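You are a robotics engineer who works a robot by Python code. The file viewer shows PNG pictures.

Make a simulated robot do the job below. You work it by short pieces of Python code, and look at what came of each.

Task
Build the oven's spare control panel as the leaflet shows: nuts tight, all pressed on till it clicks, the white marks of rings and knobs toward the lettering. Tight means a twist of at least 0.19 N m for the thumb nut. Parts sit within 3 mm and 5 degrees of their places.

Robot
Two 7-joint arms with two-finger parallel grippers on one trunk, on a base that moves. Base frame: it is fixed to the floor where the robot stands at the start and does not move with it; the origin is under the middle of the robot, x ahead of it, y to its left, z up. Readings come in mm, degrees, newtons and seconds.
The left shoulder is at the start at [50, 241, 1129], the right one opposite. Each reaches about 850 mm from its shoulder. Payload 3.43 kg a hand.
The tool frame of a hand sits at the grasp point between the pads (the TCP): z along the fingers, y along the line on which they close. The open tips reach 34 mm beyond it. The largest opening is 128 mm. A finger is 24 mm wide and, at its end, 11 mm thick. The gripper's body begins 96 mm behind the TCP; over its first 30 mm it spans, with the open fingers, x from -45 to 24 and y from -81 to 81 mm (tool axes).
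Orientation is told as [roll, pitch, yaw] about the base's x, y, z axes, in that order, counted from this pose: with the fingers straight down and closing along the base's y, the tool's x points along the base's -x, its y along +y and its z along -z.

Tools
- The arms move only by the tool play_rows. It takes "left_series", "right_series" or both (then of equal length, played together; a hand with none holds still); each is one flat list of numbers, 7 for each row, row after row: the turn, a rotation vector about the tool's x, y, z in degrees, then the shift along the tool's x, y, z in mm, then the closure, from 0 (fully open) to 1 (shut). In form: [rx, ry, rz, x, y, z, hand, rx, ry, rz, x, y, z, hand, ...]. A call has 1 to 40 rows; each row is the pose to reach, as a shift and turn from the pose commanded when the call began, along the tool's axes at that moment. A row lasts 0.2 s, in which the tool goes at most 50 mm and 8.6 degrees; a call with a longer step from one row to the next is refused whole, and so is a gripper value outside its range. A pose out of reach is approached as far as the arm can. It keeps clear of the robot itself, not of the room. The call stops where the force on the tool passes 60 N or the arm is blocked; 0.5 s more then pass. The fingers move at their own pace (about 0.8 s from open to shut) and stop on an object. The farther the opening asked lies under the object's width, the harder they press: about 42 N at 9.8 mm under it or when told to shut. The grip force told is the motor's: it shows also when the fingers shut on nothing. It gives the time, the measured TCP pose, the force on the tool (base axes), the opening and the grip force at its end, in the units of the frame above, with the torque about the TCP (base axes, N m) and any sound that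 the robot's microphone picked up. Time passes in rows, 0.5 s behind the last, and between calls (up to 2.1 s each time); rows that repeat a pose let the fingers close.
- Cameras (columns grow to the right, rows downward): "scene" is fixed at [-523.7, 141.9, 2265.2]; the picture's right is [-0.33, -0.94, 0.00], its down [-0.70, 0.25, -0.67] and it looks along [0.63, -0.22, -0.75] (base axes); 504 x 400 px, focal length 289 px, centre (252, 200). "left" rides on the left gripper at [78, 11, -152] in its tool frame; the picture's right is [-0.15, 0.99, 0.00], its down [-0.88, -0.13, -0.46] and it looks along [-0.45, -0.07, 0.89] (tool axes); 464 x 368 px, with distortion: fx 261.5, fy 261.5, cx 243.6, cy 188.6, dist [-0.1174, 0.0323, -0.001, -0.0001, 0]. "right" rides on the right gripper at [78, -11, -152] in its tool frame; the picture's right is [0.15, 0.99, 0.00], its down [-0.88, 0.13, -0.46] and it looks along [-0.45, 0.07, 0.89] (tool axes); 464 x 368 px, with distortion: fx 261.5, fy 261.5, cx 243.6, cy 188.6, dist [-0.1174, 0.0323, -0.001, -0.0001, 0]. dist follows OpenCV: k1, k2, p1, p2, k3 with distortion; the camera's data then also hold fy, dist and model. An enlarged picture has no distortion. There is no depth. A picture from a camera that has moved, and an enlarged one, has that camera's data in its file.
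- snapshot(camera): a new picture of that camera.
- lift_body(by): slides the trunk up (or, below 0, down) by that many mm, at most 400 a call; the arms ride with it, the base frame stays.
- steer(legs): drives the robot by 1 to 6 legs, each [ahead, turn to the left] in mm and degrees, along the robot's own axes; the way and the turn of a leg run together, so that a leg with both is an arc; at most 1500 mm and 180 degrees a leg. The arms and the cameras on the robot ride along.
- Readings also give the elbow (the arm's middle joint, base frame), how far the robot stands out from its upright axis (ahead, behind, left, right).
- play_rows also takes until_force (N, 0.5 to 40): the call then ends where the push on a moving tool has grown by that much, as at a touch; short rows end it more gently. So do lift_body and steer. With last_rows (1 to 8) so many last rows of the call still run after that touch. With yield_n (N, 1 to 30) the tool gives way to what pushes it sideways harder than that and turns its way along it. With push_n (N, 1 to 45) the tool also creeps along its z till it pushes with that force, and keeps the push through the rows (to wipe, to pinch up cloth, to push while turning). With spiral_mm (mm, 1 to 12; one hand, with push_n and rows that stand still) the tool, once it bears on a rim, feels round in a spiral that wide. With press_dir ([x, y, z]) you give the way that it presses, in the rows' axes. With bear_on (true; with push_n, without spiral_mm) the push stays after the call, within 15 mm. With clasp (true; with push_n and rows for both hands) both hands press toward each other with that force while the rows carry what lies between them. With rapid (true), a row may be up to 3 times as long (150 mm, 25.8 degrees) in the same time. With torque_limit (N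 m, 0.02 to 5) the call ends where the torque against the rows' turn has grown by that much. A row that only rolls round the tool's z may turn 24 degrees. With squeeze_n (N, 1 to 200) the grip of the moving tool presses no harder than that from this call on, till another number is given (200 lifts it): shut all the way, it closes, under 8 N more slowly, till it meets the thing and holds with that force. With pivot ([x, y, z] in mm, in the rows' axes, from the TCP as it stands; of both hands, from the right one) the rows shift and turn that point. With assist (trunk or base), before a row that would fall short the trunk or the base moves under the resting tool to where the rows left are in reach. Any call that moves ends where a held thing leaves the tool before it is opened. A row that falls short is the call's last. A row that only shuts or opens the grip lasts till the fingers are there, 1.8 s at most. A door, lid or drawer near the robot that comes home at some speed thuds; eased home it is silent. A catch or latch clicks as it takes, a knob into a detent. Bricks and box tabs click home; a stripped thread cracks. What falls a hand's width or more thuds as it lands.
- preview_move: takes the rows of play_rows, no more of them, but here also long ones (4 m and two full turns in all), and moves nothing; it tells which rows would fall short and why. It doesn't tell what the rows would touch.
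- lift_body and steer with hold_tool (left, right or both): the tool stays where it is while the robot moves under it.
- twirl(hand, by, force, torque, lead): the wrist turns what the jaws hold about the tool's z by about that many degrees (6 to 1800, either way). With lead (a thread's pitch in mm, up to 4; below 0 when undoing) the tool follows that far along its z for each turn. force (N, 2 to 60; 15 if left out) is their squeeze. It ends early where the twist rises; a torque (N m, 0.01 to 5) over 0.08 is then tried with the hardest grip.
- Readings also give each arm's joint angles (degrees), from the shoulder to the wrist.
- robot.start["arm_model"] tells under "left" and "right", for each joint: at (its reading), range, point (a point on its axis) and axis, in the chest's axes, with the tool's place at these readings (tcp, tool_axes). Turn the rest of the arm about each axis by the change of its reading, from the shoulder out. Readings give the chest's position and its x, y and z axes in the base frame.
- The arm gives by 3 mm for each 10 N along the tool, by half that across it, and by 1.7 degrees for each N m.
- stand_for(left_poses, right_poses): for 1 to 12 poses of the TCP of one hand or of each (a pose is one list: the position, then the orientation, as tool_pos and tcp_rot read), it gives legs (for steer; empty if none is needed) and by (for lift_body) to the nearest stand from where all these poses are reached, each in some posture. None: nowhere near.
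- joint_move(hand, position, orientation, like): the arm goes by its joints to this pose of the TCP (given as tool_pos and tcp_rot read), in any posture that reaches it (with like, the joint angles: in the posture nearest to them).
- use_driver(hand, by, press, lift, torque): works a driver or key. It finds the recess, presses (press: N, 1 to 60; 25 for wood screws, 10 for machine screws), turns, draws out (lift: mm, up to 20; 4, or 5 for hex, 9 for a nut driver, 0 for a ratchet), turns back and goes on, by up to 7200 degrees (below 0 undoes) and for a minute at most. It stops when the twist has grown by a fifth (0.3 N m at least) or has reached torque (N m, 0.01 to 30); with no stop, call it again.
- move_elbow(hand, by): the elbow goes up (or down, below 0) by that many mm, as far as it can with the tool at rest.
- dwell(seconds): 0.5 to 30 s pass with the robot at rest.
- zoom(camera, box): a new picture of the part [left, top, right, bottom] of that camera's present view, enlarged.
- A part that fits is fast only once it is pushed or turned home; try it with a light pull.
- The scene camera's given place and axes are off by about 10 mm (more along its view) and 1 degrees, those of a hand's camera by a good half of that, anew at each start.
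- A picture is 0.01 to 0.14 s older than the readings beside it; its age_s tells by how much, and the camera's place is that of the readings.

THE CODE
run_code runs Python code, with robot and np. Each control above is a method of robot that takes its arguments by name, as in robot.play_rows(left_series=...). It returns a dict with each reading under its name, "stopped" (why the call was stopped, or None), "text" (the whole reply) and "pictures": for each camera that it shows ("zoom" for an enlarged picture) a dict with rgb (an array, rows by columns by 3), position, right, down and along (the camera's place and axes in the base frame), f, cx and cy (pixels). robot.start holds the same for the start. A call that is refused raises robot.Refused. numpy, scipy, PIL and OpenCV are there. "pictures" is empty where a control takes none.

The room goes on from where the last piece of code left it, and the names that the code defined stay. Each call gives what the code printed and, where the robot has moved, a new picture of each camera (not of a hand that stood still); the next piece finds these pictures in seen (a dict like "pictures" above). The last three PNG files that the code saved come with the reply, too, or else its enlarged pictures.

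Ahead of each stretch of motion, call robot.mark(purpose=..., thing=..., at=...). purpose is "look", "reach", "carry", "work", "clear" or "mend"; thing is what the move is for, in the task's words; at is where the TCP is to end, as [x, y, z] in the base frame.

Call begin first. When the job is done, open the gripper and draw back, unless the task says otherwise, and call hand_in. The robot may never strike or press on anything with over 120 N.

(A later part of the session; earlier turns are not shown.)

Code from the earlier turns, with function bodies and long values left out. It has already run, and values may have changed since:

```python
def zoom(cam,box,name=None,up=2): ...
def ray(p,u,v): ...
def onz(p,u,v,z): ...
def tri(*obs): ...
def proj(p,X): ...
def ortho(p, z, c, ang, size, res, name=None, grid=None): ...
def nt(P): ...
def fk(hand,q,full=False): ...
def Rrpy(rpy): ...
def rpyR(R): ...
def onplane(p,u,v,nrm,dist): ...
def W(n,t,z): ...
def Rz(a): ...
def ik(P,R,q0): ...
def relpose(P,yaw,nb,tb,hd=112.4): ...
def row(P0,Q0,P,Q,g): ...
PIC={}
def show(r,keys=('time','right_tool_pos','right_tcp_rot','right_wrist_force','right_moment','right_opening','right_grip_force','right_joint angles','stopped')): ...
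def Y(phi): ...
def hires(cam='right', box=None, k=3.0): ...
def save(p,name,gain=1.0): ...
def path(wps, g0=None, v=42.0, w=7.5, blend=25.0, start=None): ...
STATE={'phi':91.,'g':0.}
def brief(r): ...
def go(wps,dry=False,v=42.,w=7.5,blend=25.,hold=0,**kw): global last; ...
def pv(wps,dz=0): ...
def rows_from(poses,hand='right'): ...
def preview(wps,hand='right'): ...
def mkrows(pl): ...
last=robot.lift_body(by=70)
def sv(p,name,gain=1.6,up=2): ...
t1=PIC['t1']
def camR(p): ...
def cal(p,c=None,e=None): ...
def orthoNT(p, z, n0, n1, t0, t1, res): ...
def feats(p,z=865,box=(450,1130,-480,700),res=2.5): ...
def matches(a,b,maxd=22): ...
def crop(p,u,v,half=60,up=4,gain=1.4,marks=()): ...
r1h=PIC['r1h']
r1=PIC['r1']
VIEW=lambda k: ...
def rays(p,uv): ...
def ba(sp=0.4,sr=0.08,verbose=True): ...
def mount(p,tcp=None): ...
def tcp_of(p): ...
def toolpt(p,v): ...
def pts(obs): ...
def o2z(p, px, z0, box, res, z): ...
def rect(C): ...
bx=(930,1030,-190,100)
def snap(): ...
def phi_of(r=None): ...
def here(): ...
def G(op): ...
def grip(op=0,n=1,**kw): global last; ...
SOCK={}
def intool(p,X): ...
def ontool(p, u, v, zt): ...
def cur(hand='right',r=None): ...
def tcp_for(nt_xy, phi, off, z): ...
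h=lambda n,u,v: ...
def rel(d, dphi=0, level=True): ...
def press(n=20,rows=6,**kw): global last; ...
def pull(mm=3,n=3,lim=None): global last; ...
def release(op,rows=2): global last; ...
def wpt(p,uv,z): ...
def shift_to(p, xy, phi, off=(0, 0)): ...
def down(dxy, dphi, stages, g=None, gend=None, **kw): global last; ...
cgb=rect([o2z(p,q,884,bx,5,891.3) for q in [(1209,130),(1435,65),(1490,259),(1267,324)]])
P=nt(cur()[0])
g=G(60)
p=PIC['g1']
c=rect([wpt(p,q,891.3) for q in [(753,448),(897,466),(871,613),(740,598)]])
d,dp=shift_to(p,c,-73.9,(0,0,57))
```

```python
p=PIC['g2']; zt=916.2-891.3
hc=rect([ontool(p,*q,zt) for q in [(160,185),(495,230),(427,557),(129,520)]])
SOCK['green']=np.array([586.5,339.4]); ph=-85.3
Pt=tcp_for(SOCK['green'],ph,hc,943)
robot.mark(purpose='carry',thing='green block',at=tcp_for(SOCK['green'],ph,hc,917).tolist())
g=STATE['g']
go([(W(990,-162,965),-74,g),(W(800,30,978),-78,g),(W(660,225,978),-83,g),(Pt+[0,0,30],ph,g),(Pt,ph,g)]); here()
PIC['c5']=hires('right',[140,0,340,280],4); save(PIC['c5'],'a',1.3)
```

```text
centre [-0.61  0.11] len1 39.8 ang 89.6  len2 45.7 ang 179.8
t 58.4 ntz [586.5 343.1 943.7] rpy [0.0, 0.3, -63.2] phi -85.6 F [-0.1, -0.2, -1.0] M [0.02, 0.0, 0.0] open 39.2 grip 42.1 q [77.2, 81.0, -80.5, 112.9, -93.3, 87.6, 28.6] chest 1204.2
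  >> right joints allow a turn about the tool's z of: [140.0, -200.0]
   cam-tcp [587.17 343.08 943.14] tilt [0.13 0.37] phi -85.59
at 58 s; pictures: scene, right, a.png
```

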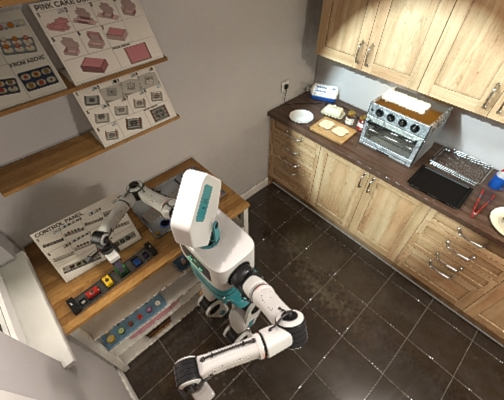

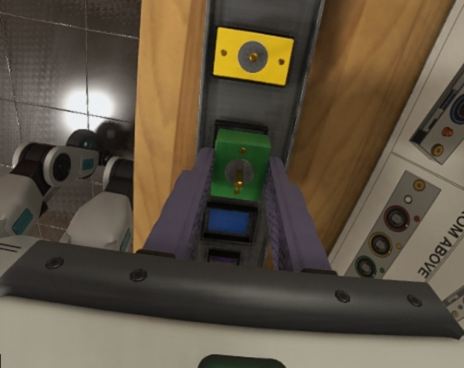

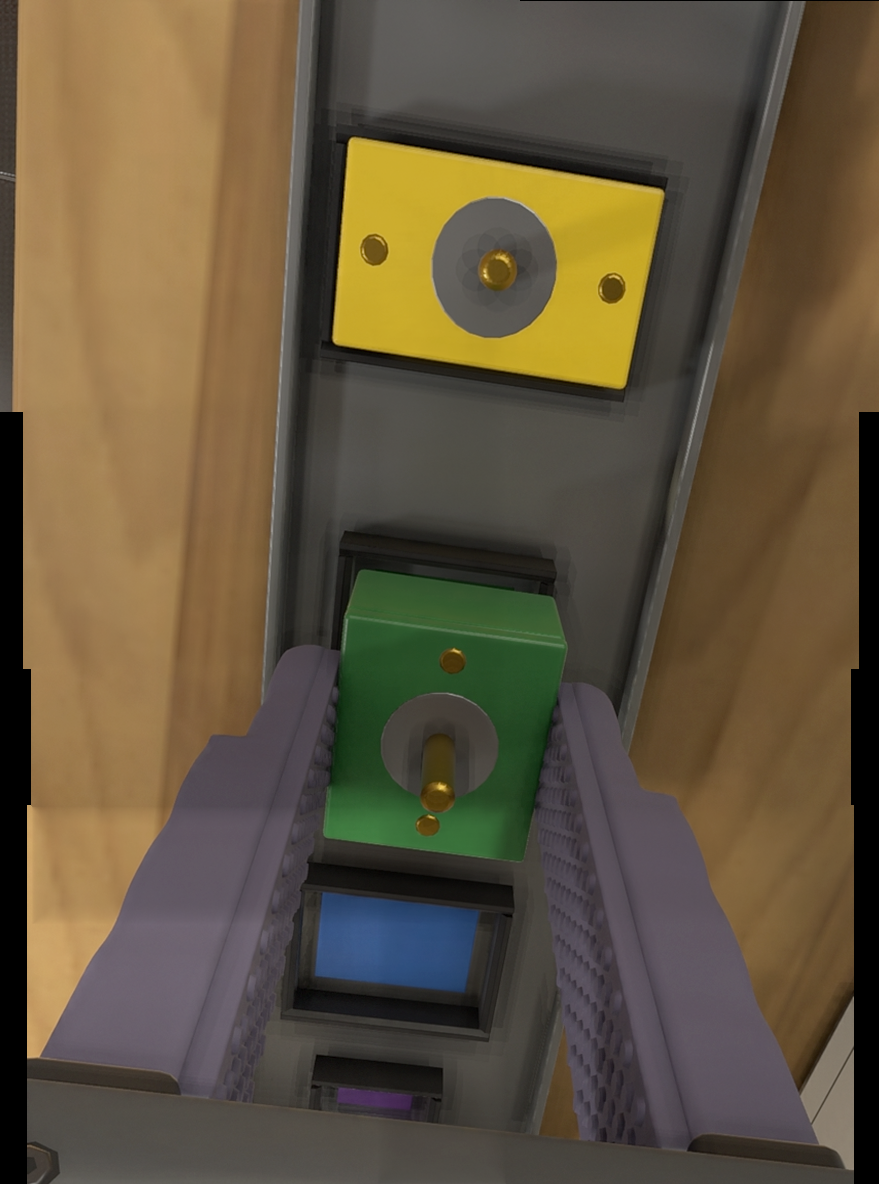

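```python
p=PIC['c5']
cy_=rect([wpt(p,q,892.7) for q in [(347,136),(666,188),(625,390),(332,344)]])
b1,b2=wpt(p,(314,976),863.1),wpt(p,(466,992),863.1); ax=np.array([-np.sin(np.radians(4.9)),np.cos(np.radians(4.9))]); bxv=np.array([ax[1],-ax[0]])
cb=(b1+b2)[:2]/2+14.5*ax; print(b1,b2,cb)
s1_,s2_=wpt(p,(340,549),873.5),wpt(p,(556,577),873.5); print('rim',s1_,s2_,(s1_+s2_)[:2]/2-26.5*ax)
tg=(cy_+cb)/2; d,dp=shift_to(p,tg,-85.4,(hc[0],hc[1],54)); print(tg,d,dp)
down(d*0.85,dp,[(-12,5),(-32,2.5)],until_force=6);
```

```text
centre [579.91 422.  ] len1 53.7 ang 4.7  len2 31.8 ang -85.1
[573.8 243.1 863.1] [615.9 246.9 863.1] [593.6 259.4]
rim [561.2 363.2 873.5] [607.8 367.6 873.5] [586.8 339. ]
[586.8 340.7] [-1.5 -2.2] 0.18785714767057016
t 61.3 ntz [587.5 339.4 916.2] rpy [0.0, 0.3, -63.2] phi -85.6 F [0.8, -0.9, 1.4] M [-0.04, -0.03, 0.0] open 39.2 grip 41.7 q [73.9, 80.9, -82.1, 113.1, -95.6, 83.5, 29.0] chest 1204.2
  >> right joints allow a turn about the tool's z of: [140.0, -200.0]
  >> stopped in row 11 (right hand): the force on the tool changed by as much as was asked; the commanded pose now lies on the row's line, as far along as the tool got
   cam-tcp [586.42 339.67 915.76] tilt [0.07 0.27] phi -85.57
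at 61 s; pictures: scene, right
```

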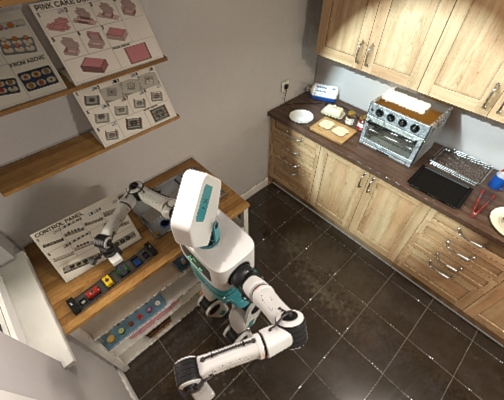

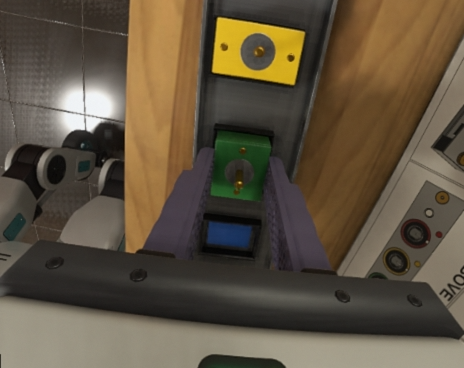

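```python
def turn(deg,ahead=0):
    global last
    last=robot.steer(legs=[[ahead,deg]]); STATE['phi']+=deg; brief(last)
    c=np.array(last['chest position']); A=np.array(last['chest axes']); S=c+50*A[0]-241*A[1]
    print('   heading %.1f'%(np.degrees(np.arctan2(A[0][1],A[0][0]))-22.4),'base',nt(c),'shoulder',nt(S))
robot.mark(purpose='clear',thing='green block',at=W(587,339,985).tolist())
release(54,1)
P=nt(cur()[0]); go([(W(P[0],P[1],985),-85.5,G(54))])
robot.mark(purpose='reach',thing='blue block',at=W(725,-350,913).tolist())
turn(-37)
go([(W(722,-270,1005),-100,G(80))]); here()
PIC['b0']=hires('right',[0,0,464,300],3); save(PIC['b0'],'a',1.3)
```

```text
t 62.0 ntz [587.5 339.4 916.1] rpy [0.0, 0.2, -63.2] phi -85.6 F [0.0, 0.1, -0.1] M [0.03, -0.02, 0.02] open 54.4 grip 0.1 q [73.9, 80.9, -82.1, 113.1, -95.6, 83.5, 29.0] chest 1204.2
  >> right_mean force: [-0.29, 0.05, 0.25]
  >> right joints allow a turn about the tool's z of: [140.0, -200.0]
t 63.2 ntz [585.9 338.7 985. ] rpy [0.0, 0.3, -63.2] phi -85.6 F [-0.3, -0.6, 0.0] M [-0.02, 0.01, -0.01] open 54.4 grip 0.1 q [79.8, 81.4, -75.7, 113.8, -89.9, 94.2, 28.9] chest 1204.2
  >> right joints allow a turn about the tool's z of: [140.0, -200.0]
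t 65.8 ntz [741.8  22.  984.6] rpy [0.0, 0.1, -100.0] phi -122.4 F [-0.1, 0.9, 0.3] M [-0.04, 0.01, 0.01] open 54.4 grip 0.1 q [79.7, 81.1, -75.6, 113.4, -89.7, 94.4, 28.5] chest 1204.2
   heading 54.0 base [ 191.6  -50.3 1204.2] shoulder [ 416.  -151.5 1204.2]
t 67.9 ntz [ 722.6 -268.1 1005.3] rpy [-0.4, 0.1, -77.5] phi -99.9 F [-0.6, -0.7, 0.2] M [0.03, -0.01, -0.01] open 79.3 grip 0.1 q [83.8, 135.0, -81.2, 122.1, -83.6, 91.5, -38.8] chest 1206.5
  >> right joints allow a turn about the tool's z of: [210.0, -130.0]
   cam-tcp [ 722.64 -268.07 1005.61] tilt [-0.39  0.06] phi -99.87
at 68 s; pictures: scene, right, left, a.png
```

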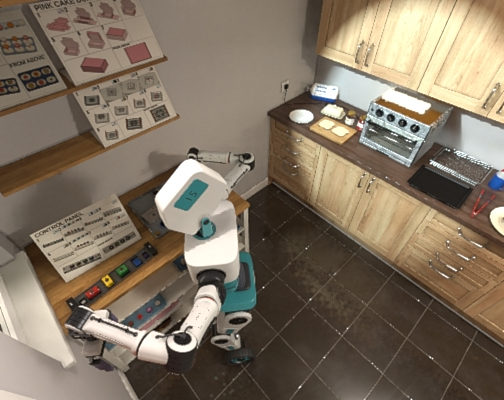

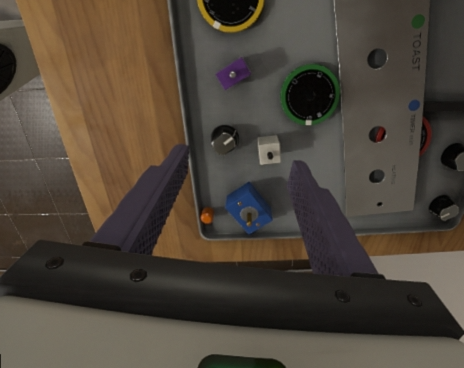

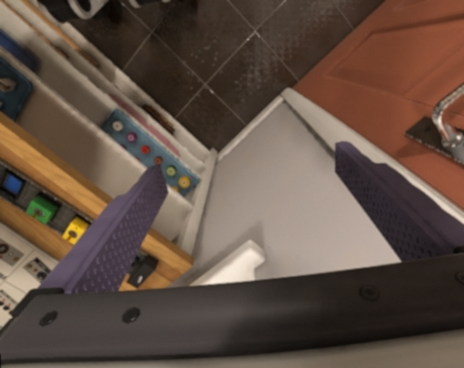

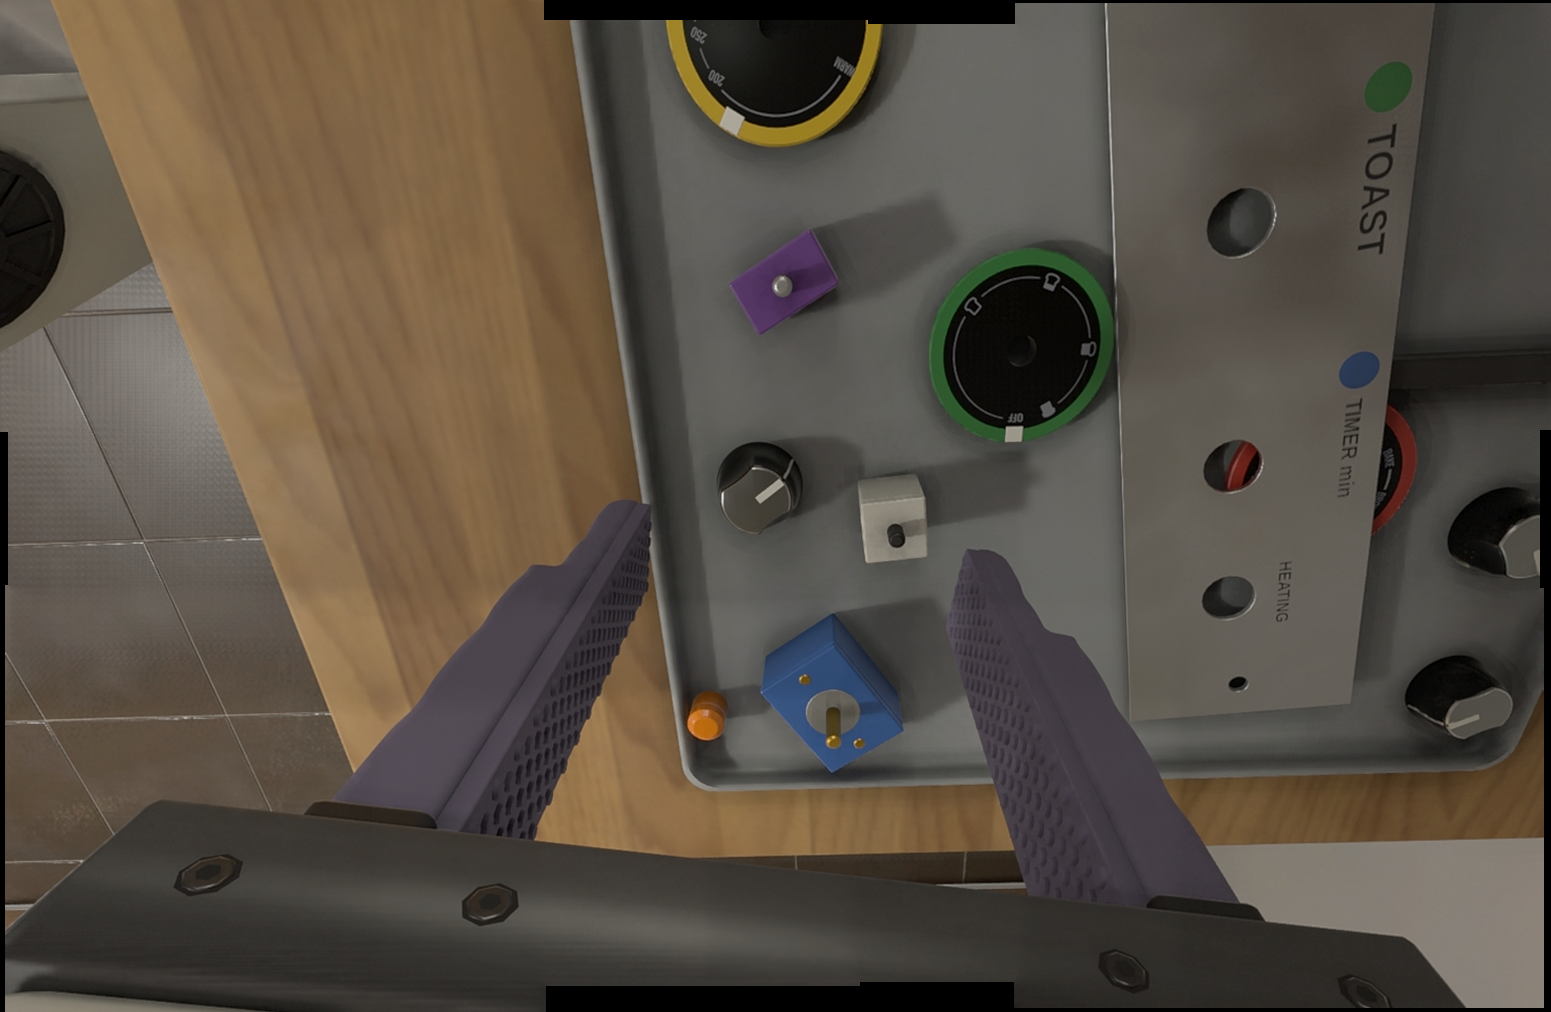

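```python
p=PIC['b0']; PIC['b0h']=hires('right',[190,0,464,250],5)
print('blue'); cbl=rect([wpt(p,q,891.3) for q in [(761,692),(833,647),(903,730),(832,773)]])
print('purple'); cpu=rect([wpt(p,q,891.3) for q in [(729,285),(807,236),(837,285),(760,335)]])
print('white'); cwh=rect([wpt(p,q,891.3) for q in [(860,504),(925,497),(927,556),(864,563)]])
for k,(q,z) in {'lens':((706,724),879),'knob4':((759,499),883),'knob1':((1474,711),883),'gring':((1021,350),870),'yring':((774,24),870),'traycorner':((690,780),875),'trayfront':((571,20),875),'trayend':((1400,770),875)}.items(): print(k,wpt(p,q,z))
for k,o in {'toast':[('b0',1241,222),('g1',382,430)],'timer':[('b0',1232,466),('g1',387,664)],'heat':[('b0',1228,598),('g1',390,786)],'gdot':[('b0',1388,86),('g1',513,370)],'bdot':[('b0',1358,370),('g1',499,625)],'gring':[('b0',1021,350),('g1',135,454)],'gmark':[('b0',1014,434),('g1',131,537)],'ymark':[('b0',732,121),('r1',62,664)],'ptip':[('b0',782,286),('r1',66,812)],'pcorner':[('b0',729,285),('r1',41,789)]}.items(): print(k,*pts(o))
im,_=orthoNT(cal(PIC['b0h']),880,660,1030,-420,-110,3); save(im,'a',1.3)
```

```text
blue
centre [ 729.07 -366.26] len1 36.2 ang 35.3  len2 49.5 ang -55.2
purple
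centre [ 715.96 -206.12] len1 28.4 ang 28.6  len2 17.0 ang -58.3
white
centre [ 752.47 -288.17] len1 23.2 ang 5.4  len2 22.7 ang -86.1
lens [ 674.2 -379.6  879. ]
knob4 [ 703.5 -277.9  883. ]
knob1 [ 997.  -376.5  883. ]
gring [ 797.3 -230.2  870. ]
yring [ 715.5 -136.5  870. ]
traycorner [ 663.3 -413.   875. ]
trayfront [ 656.7 -134.9  875. ]
trayend [ 983.3 -413.2  875. ]
toast [ 864.7 -192.2  870.5] [0.1 0.1]
timer [ 879.8 -273.3  870.4] [0. 0.]
heat [ 890.1 -327.7  870.2] [0.4 0.4]
gdot [ 897.4 -157.4  876.3] [0.1 0.1]
bdot [ 912.6 -238.7  876. ] [0.1 0.1]
gring [ 797.5 -230.4  869.7] [0.1 0.1]
gmark [ 797.6 -259.5  870.2] [0. 0.]
ymark [ 701.6 -160.7  871.3] [0.4 0.4]
ptip [ 716.4 -205.6  902. ] [0.3 0.3]
pcorner [ 699.4 -205.7  892.1] [0.4 0.4]
at 68 s; pictures: a.png
```

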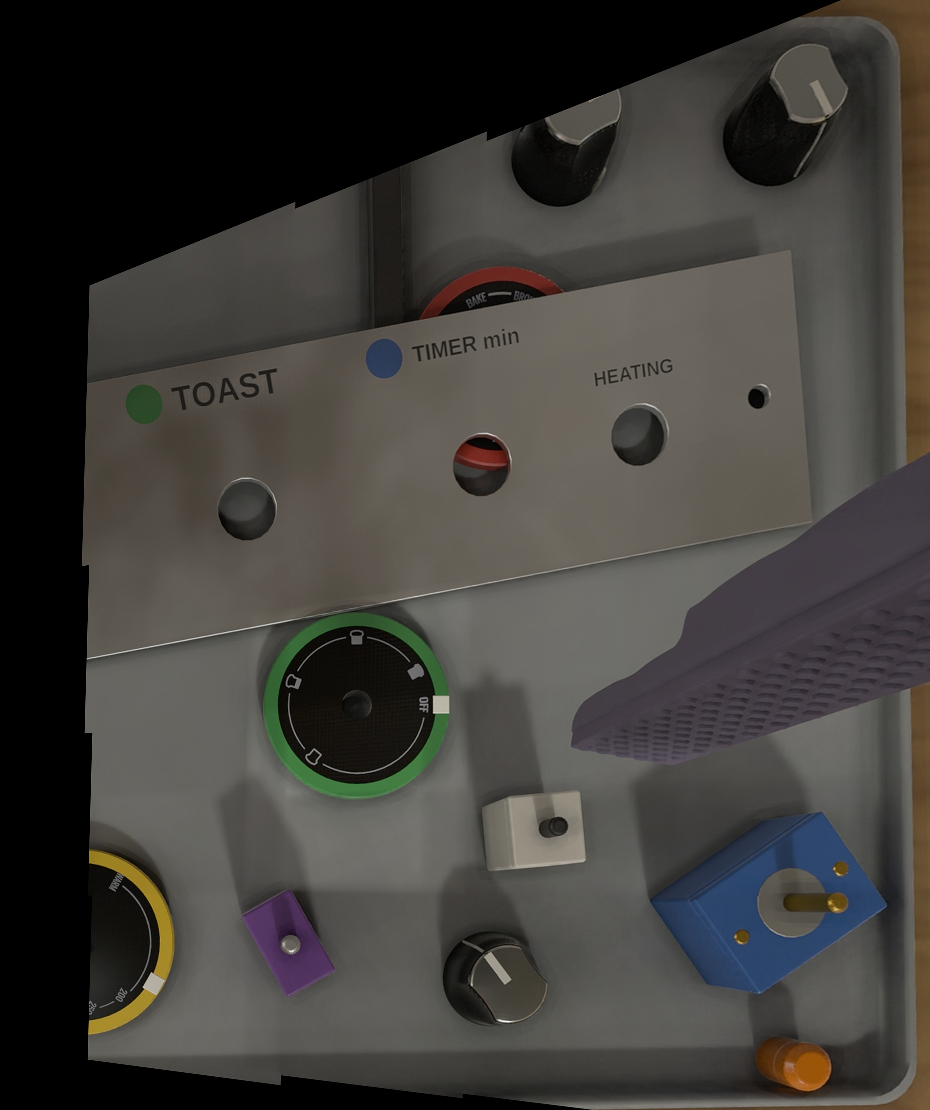

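```python
go([(W(728,-360,975),-58,G(58)),(W(729,-366.3,950),-55,G(58))]); here()
PIC['b1']=hires('right',[130,40,350,260],4); save(PIC['b1'],'a',1.3)
```

```text
t 70.4 ntz [ 730.2 -368.7  951. ] rpy [0.4, -0.4, -32.5] phi -54.9 F [-0.2, 0.6, 0.1] M [-0.01, 0.02, 0.03] open 58.4 grip 0.0 q [87.4, 143.2, -92.8, 111.1, -89.8, 84.7, -103.3] chest 1202.1
  >> right joints allow a turn about the tool's z of: [270.0, -70.0]
   cam-tcp [ 728.99 -368.68  951.21] tilt [ 0.44 -0.36] phi -54.96
at 70 s; pictures: scene, right, a.png
```

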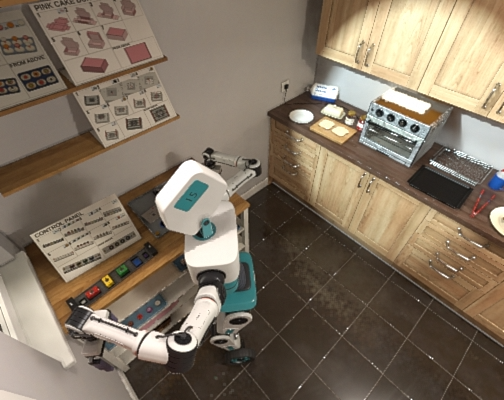

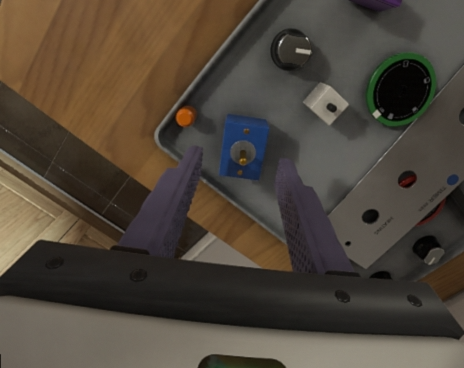

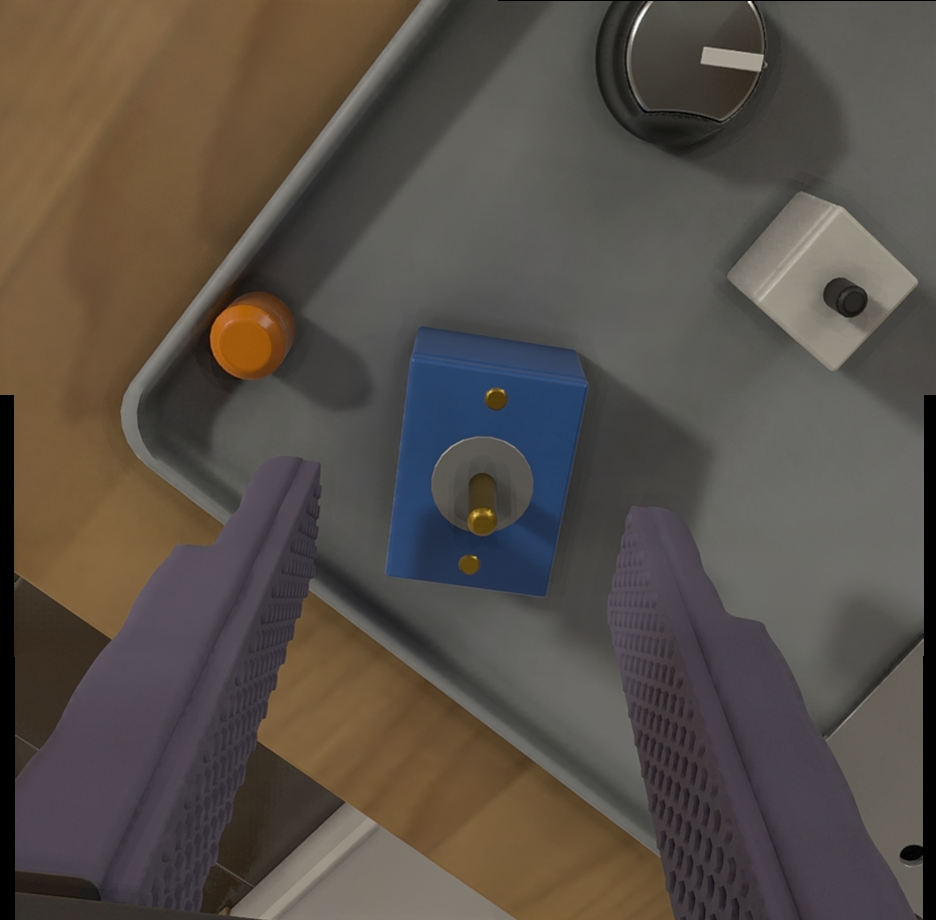

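```python
p=PIC['b1']
c=rect([wpt(p,q,891.3) for q in [(410,359),(589,384),(546,598),(387,574)]])
print('white');rect([wpt(p,q,891.3) for q in [(756,303),(839,206),(919,282),(833,372)]])
print(pts([('b1',247,343),('b0',706,724)]),pts([('b1',851,301),('b0',896,539)]),pts([('b1',919,282),('b0',927,556)]))
d,dp=shift_to(p,c,-54.7,(0,0,58)); print(d,dp)
down(d*0.7,dp,[(-30,13),(-39,4)],g=G(54),gend=G(22))
PIC['b2']=hires('right',[190,110,290,220],6); save(PIC['b2'],'a',1.3)
```

```text
centre [ 728.88 -365.51] len1 36.9 ang 34.5  len2 49.5 ang -55.0
white
centre [ 752.33 -288.16] len1 22.7 ang 95.5  len2 22.6 ang 5.4
(array([ 673.6, -380.9,  876.9]), array([0.2, 0.2])) (array([ 752.5, -288.1,  900. ]), array([0., 0.])) (array([ 755.6, -282.6,  921.7]), array([5.8, 5.8]))
[0.5 3.1] 0.3264229576716957
t 72.6 ntz [ 729.3 -366.2  911.1] rpy [0.3, -0.3, -32.5] phi -54.9 F [0.1, -0.3, 1.0] M [0.03, 0.03, 0.02] open 36.0 grip 42.3 q [89.2, 142.2, -99.9, 110.5, -93.3, 79.7, -102.5] chest 1200.7
  >> right_mean force: [-0.08, 0.14, 0.34]
  >> right joints allow a turn about the tool's z of: [280.0, -70.0]
   cam-tcp [ 729.16 -366.61  911.24] tilt [ 0.3  -0.31] phi -54.94
at 73 s; pictures: scene, right, a.png
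```

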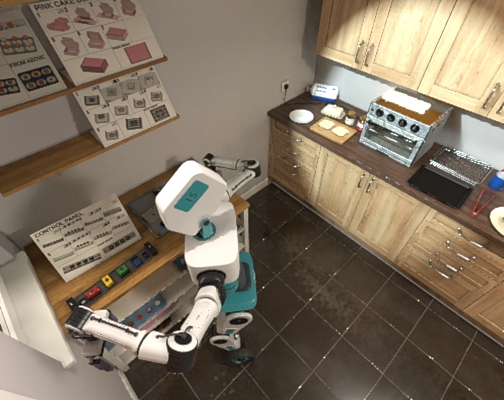

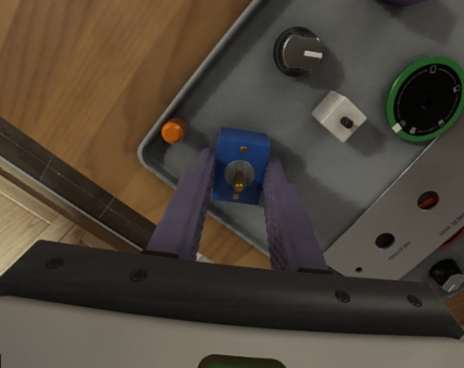

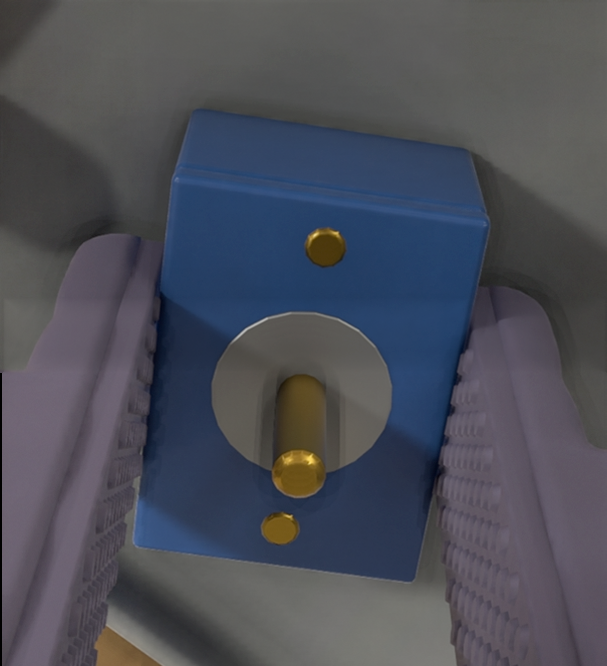

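```python
p=PIC['b2']; zt=911.2-891.3
hc=rect([ontool(p,*q,zt) for q in [(171,177),(491,220),(414,584),(133,547)]])
SOCK['blue']=np.array([593.5,258.2]); ph=4.7
Pt=tcp_for(SOCK['blue'],ph,hc,938)
robot.mark(purpose='carry',thing='blue block',at=tcp_for(SOCK['blue'],ph,hc,912).tolist())
g=STATE['g']
go([(W(729,-366,978),-55,g),(W(725,-120,982),-35,g),(W(650,120,982),-8,g),(Pt+[0,0,42],ph,g),(Pt,ph,g)]); here()
PIC['c6']=hires('right',[60,40,390,280],4); save(PIC['c6'],'a',1.3)
```

```text
centre [ 0.17 -0.04] len1 36.9 ang 89.9  len2 49.7 ang -179.8
t 77.0 ntz [590.3 257.5 937.2] rpy [-0.1, 0.2, 27.2] phi 4.8 F [-0.3, 0.1, -1.3] M [0.01, -0.01, -0.02] open 36.2 grip 41.8 q [82.8, 33.0, -85.3, 93.6, -95.7, 91.1, -70.4] chest 1202.1
  >> right joints allow a turn about the tool's z of: [240.0, -100.0]
   cam-tcp [591.51 257.68 937.57] tilt [-0.05  0.23] phi 4.76
at 77 s; pictures: scene, right, a.png
```

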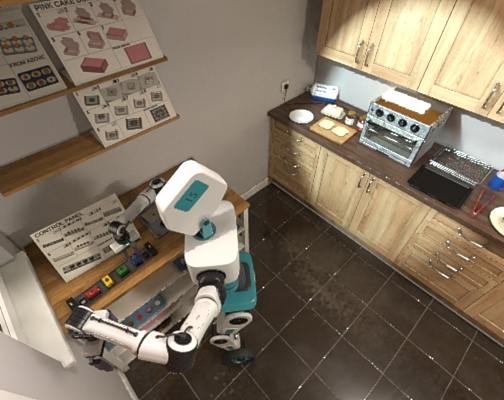

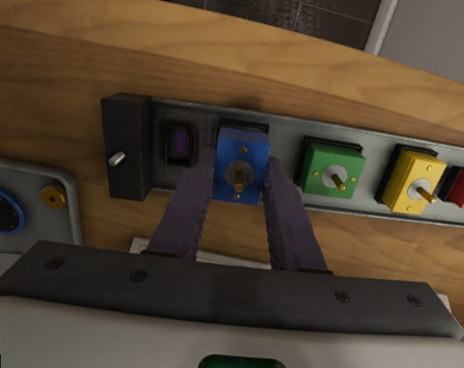

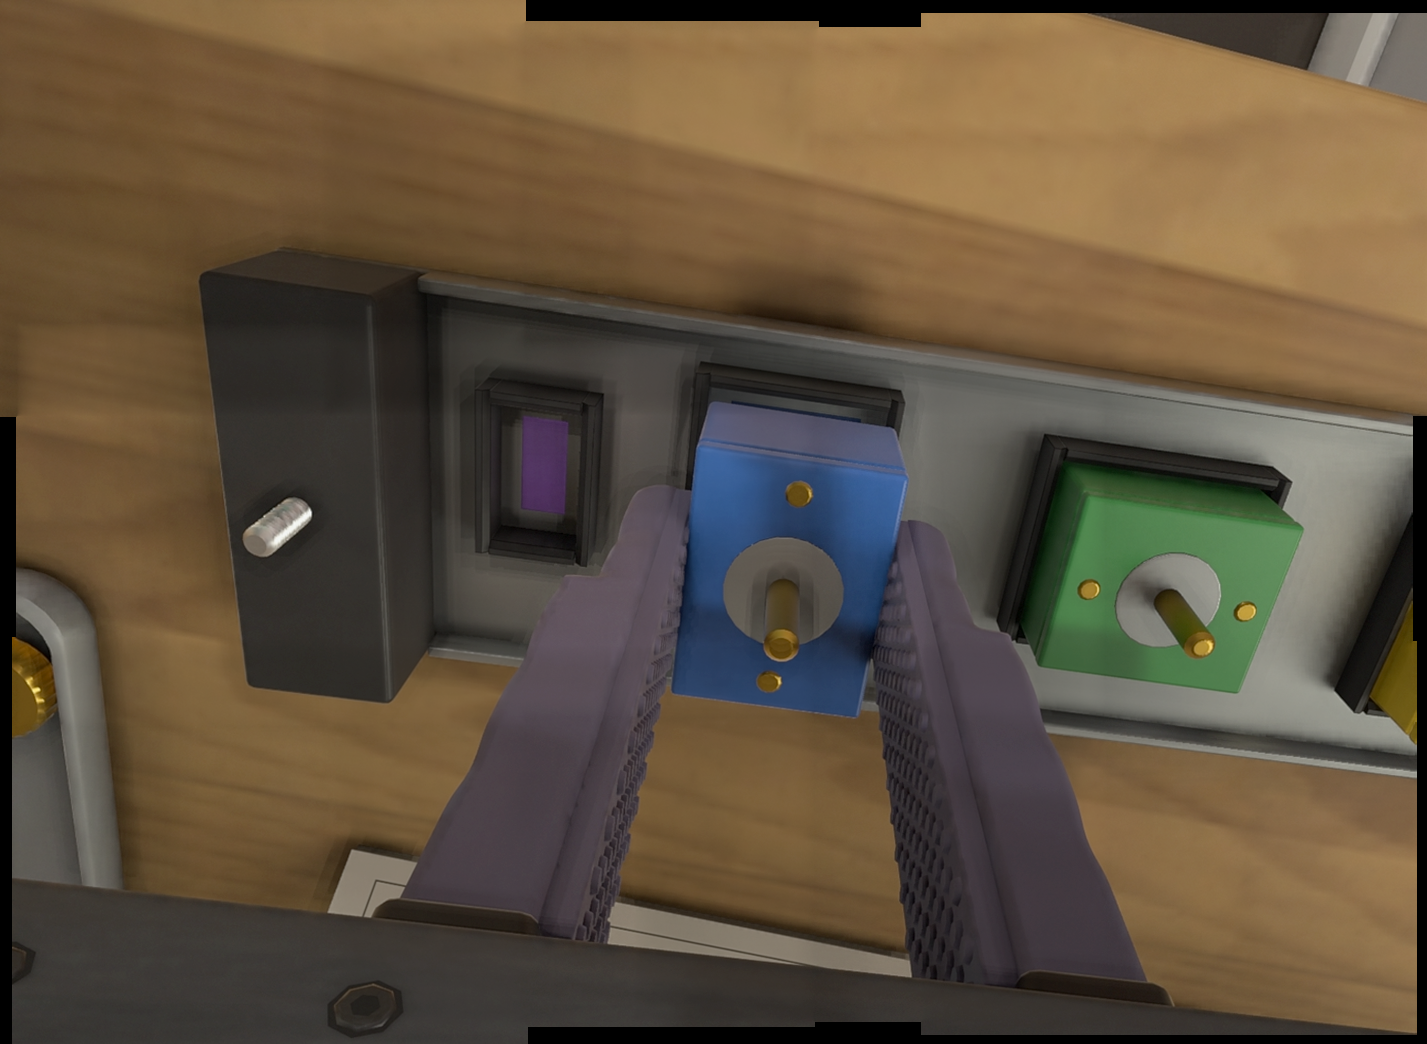

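```python
p=PIC['c6']
cp=rect([wpt(p,q,863.1) for q in [(523,415),(568,421),(565,514),(522,509)]])
cg=rect([wpt(p,q,892.3) for q in [(1086,490),(1304,524),(1239,693),(1039,666)]])
b1,b2=wpt(p,(733,403),863.1),wpt(p,(860,420),863.1); cb=(b1+b2)[:2]/2+21*bxv; print(b1,b2,cb, cp+(cg-cp)*55/136.7)
print('stud',wpt(p,(258,543),911.8),wpt(p,(297,512),894),pts([('c6',258,543),('c1a',84/2,381/2)]))
tg=(cb+cp+(cg-cp)*55/136.7)/2; d,dp=shift_to(p,tg,4.8,(hc[0],hc[1],49)); print(tg,d,dp)
down(d*0.9,dp,[(-10,5),(-31,2.5)],until_force=6);
```

```text
centre [599.07 202.93] len1 9.9 ang 95.7  len2 22.1 ang 5.4
centre [587.03 338.92] len1 45.6 ang 94.3  len2 40.3 ang 5.6
[575.3 241.8 863.1] [572.6 270.  863.1] [594.9 257.7] [594.2 257.6]
stud [607.8 161.4 911.8] [608.5 161.  894. ] (array([606. , 163. , 914.7]), array([0.4, 0.4]))
[594.6 257.6] [ 2.2 -0.2] 0.07133088255130815
t 79.0 ntz [593.5 257.9 919.7] rpy [-0.1, 0.2, 27.1] phi 4.7 F [0.7, 1.0, -0.7] M [0.03, -0.05, 0.0] open 36.2 grip 42.2 q [81.2, 33.0, -86.2, 93.0, -97.2, 89.4, -70.9] chest 1202.1
  >> right joints allow a turn about the tool's z of: [240.0, -100.0]
  >> stopped in row 8 (right hand): the force on the tool changed by as much as was asked; the commanded pose now lies on the row's line, as far along as the tool got
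   cam-tcp [593.73 258.31 920.36] tilt [-0.03  0.21] phi 4.68
at 79 s; pictures: scene, right
```

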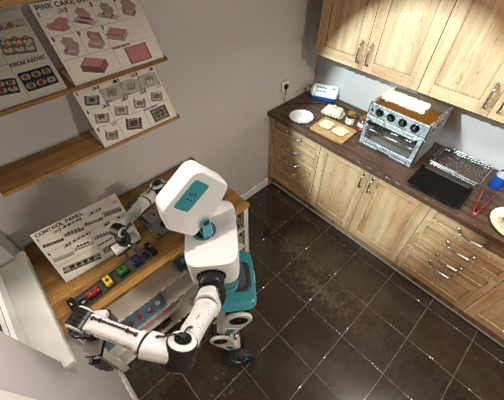

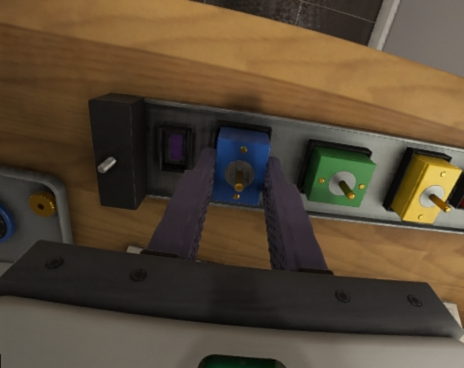

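```python
PIC['c7']=hires('right',[150,105,300,215],6); save(PIC['c7'],'a',1.7)
```

```text
at 79 s; pictures: a.png
```

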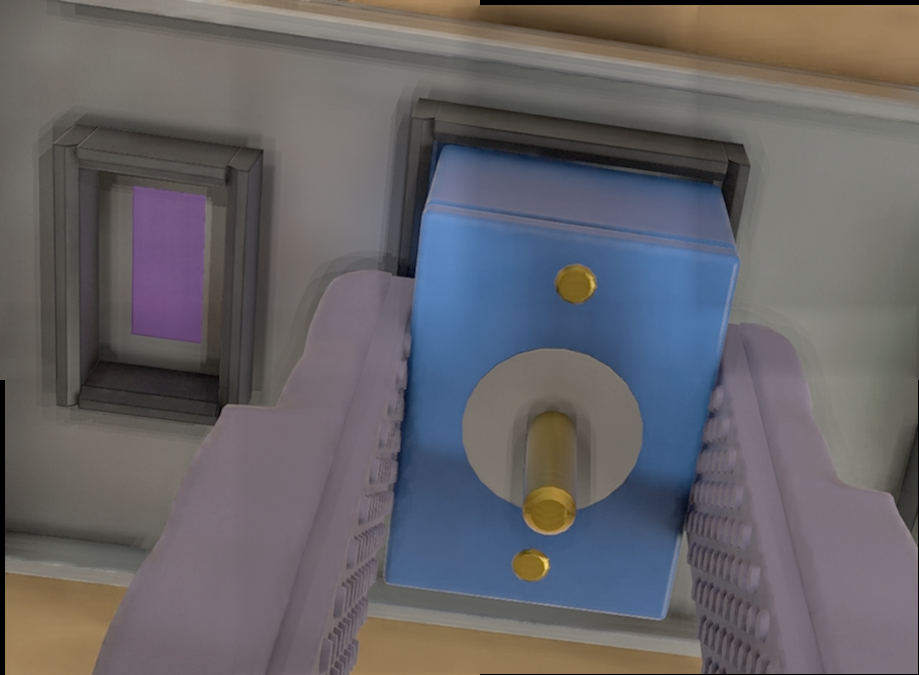

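```python
p=PIC['c7']
cp=rect([wpt(p,q,863.1) for q in [(134,186),(206,194),(201,342),(132,333)]])
print('purple rim',rect([wpt(p,q,873.5) for q in [(54,145),(247,168),(237,422),(57,406)]]))
r1_,r2_=wpt(p,(412,117),873.5),wpt(p,(749,165),873.5); print(r1_,r2_,(r1_+r2_)/2,np.linalg.norm(r1_-r2_))
hh=rect([ontool(p,*q,19.9) for q in [(422,210),(741,254),(665,619),(385,582)]])
print('block',nt(toolpt(p,[hh[0],hh[1],49.5])),'socket',cp+55*ax)
```

```text
centre [598.34 203.61] len1 9.9 ang 95.8  len2 21.9 ang 4.8
centre [598.38 203.42] len1 25.0 ang 96.8  len2 36.9 ang 5.0
purple rim [598.4 203.4]
[567.3 233.9 873.5] [563.5 277.7 873.5] [565.4 255.8 873.5] 43.97072307125702
centre [ 0.48 -0.  ] len1 36.7 ang 90.0  len2 49.8 ang 180.0
block [593.3 258.7 871.5] socket [593.6 258.4]
at 79 s; pictures: none, as the robot has not moved
```

```python
down([0.3,-0.2],0.1,[(-13,2)],until_force=9);
```

```text
t 81.3 ntz [594.6 257.6 910.9] rpy [-0.1, 0.2, 27.4] phi 5.0 F [0.0, 0.0, 0.7] M [-0.01, -0.03, -0.04] open 36.2 grip 42.3 q [80.4, 32.9, -86.6, 92.8, -98.0, 88.6, -71.3] chest 1202.0
  >> right joints allow a turn about the tool's z of: [250.0, -100.0]
  >> stopped in row 7 (right hand): the force on the tool changed by as much as was asked; the commanded pose now lies on the row's line, as far along as the tool got
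   cam-tcp [594.93 257.67 911.31] tilt [-0.06  0.13] phi 4.99
at 81 s; pictures: scene, right
```

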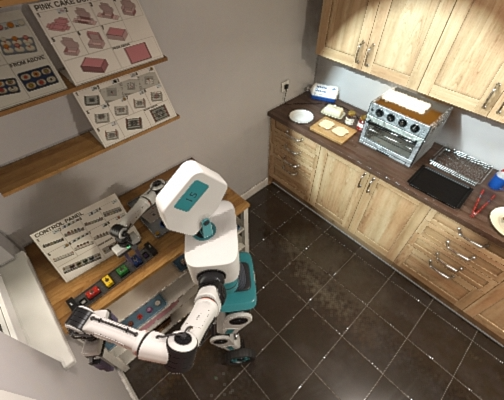

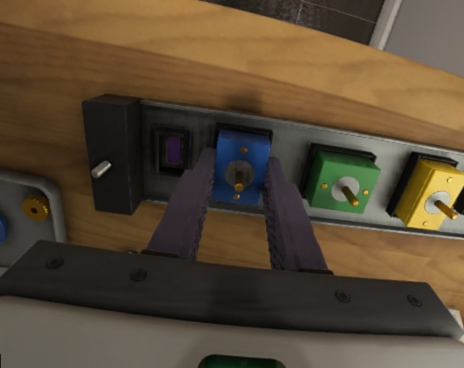

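```python
robot.mark(purpose='clear',thing='blue block',at=W(594,258,975).tolist())
release(50,1)
robot.mark(purpose='reach',thing='purple block',at=W(716,-206,912).tolist())
P=nt(cur()[0]); g=G(50)
go([(W(P[0],P[1],972),5,g),(W(665,90,975),-20,g),(W(716,-200,972),-58,g),(W(716,-206,948),-60,g)]); here()
PIC['p1']=hires('right',[130,40,350,260],4); save(PIC['p1'],'a',1.3)
```

```text
t 82.3 ntz [594.2 258.6 910.1] rpy [-0.1, 0.2, 27.4] phi 5.0 F [-0.2, 0.0, -0.1] M [-0.02, -0.01, -0.02] open 50.3 grip 0.1 q [80.3, 32.9, -86.6, 92.7, -98.0, 88.5, -71.3] chest 1202.1
  >> right_mean force: [0.17, 0.12, 0.24]
  >> right joints allow a turn about the tool's z of: [250.0, -100.0]
t 85.9 ntz [ 715.2 -203.5  947.1] rpy [0.3, -0.1, -37.5] phi -59.9 F [0.4, -0.4, 0.2] M [-0.04, 0.04, 0.0] open 50.3 grip 0.1 q [81.6, 126.5, -89.7, 128.3, -90.2, 81.6, -64.2] chest 1202.0
  >> right joints allow a turn about the tool's z of: [230.0, -100.0]
   cam-tcp [ 714.79 -204.01  947.68] tilt [ 0.34 -0.01] phi -59.95
at 86 s; pictures: scene, right, a.png
```

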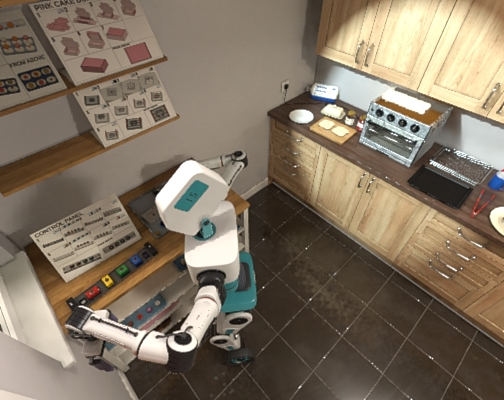

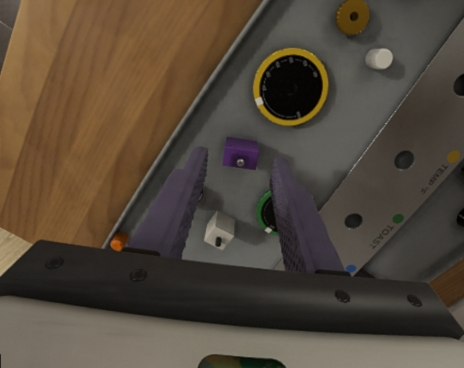

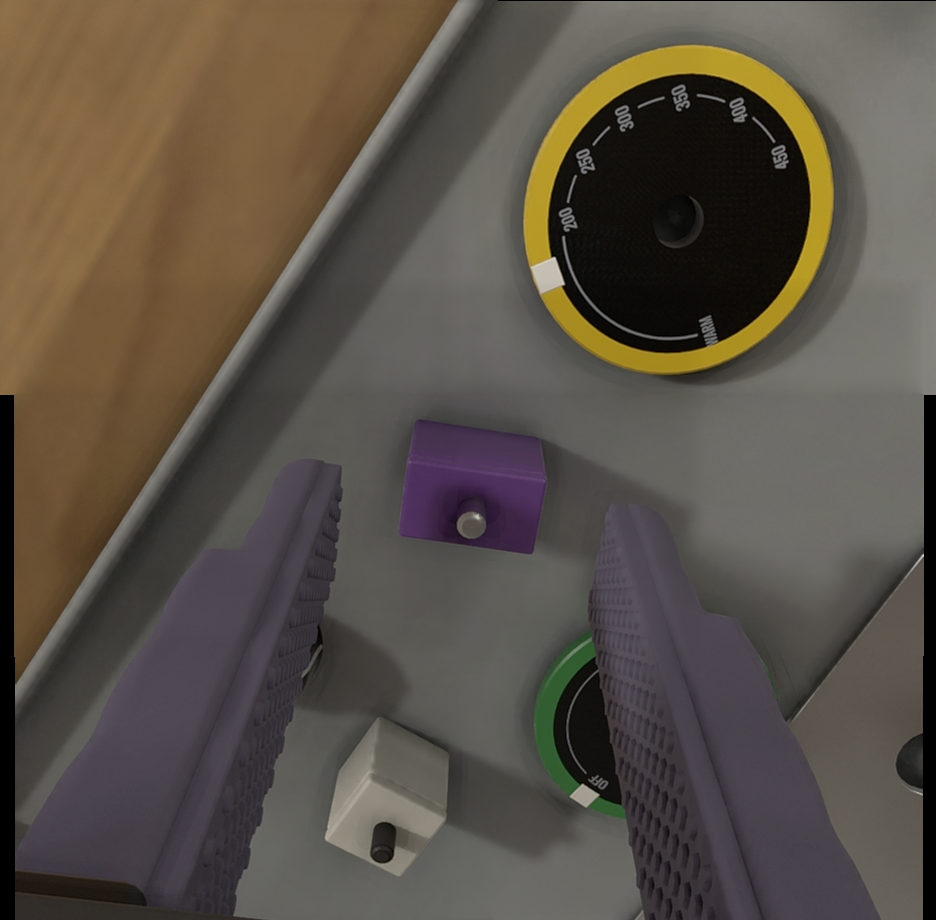

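```python
p=PIC['p1']
c=rect([wpt(p,q,891.3) for q in [(406,461),(547,480),(533,555),(400,537)]])
d,dp=shift_to(p,c,-60,(0,0,56)); print(d,dp)
down(d*0.8,dp,[(-28,13),(-35.5,4)],g=G(48),gend=G(15))
PIC['p2']=hires('right',[190,110,290,220],6); save(PIC['p2'],'a',1.3)
```

```text
centre [ 716.32 -206.09] len1 29.8 ang 30.1  len2 17.5 ang -59.0
[ 1.7 -1.8] 0.0007867519663591338
t 87.9 ntz [ 717.  -208.9  912. ] rpy [0.0, 0.1, -37.6] phi -60.0 F [0.3, 0.4, -0.1] M [0.03, 0.0, -0.02] open 28.8 grip 42.0 q [79.9, 125.1, -96.4, 126.7, -94.1, 74.7, -64.2] chest 1202.0
  >> right_mean force: [-0.06, -0.08, -0.22]
  >> right joints allow a turn about the tool's z of: [230.0, -100.0]
   cam-tcp [ 716.71 -208.38  912.  ] tilt [0.06 0.1 ] phi -60.00
at 88 s; pictures: scene, right, a.png
```

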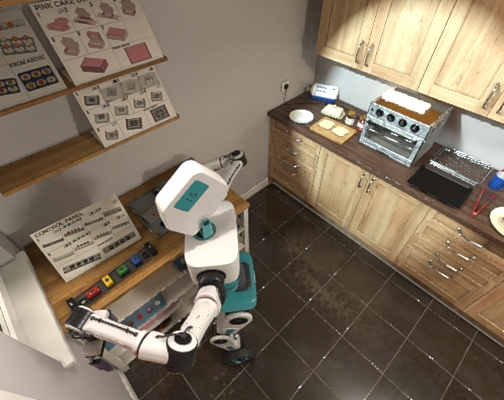

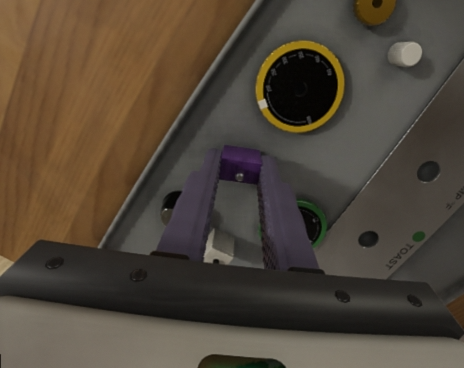

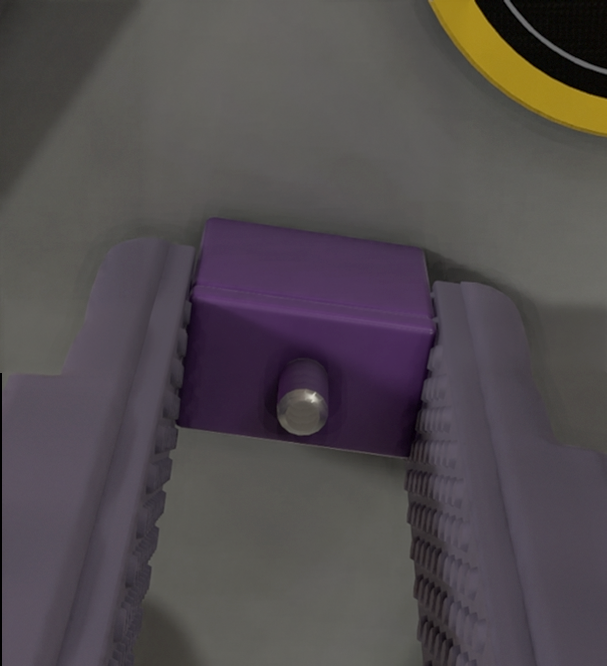

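```python
p=PIC['p2']; zt=912-891.3
hc=rect([ontool(p,*q,zt) for q in [(191,296),(438,329),(412,457),(177,426)]])
SOCK['purple']=np.array([598.7,203.3]); ph=-85.2
Pt=tcp_for(SOCK['purple'],ph,hc,934)
robot.mark(purpose='carry',thing='purple block',at=tcp_for(SOCK['purple'],ph,hc,912).tolist())
g=STATE['g']
go([(W(717,-208,978),-60,g),(W(675,40,982),-75,g),(Pt+[0,0,50],ph,g),(Pt,ph,g)]); here()
PIC['c8']=hires('right',[170,20,320,250],5); save(PIC['c8'],'a',1.5)
```

```text
centre [1.83 0.14] len1 29.7 ang 89.8  len2 17.4 ang -179.9
t 91.6 ntz [598.5 205.  933.8] rpy [-0.2, -0.1, -62.6] phi -85.0 F [-0.5, 0.3, -0.8] M [0.01, -0.01, -0.03] open 29.2 grip 41.8 q [80.1, 42.7, -83.3, 105.6, -96.8, 91.9, 21.4] chest 1201.8
  >> right joints allow a turn about the tool's z of: [150.0, -190.0]
   cam-tcp [598.45 204.42 933.78] tilt [-0.14 -0.08] phi -85.00
at 92 s; pictures: scene, right, a.png
```

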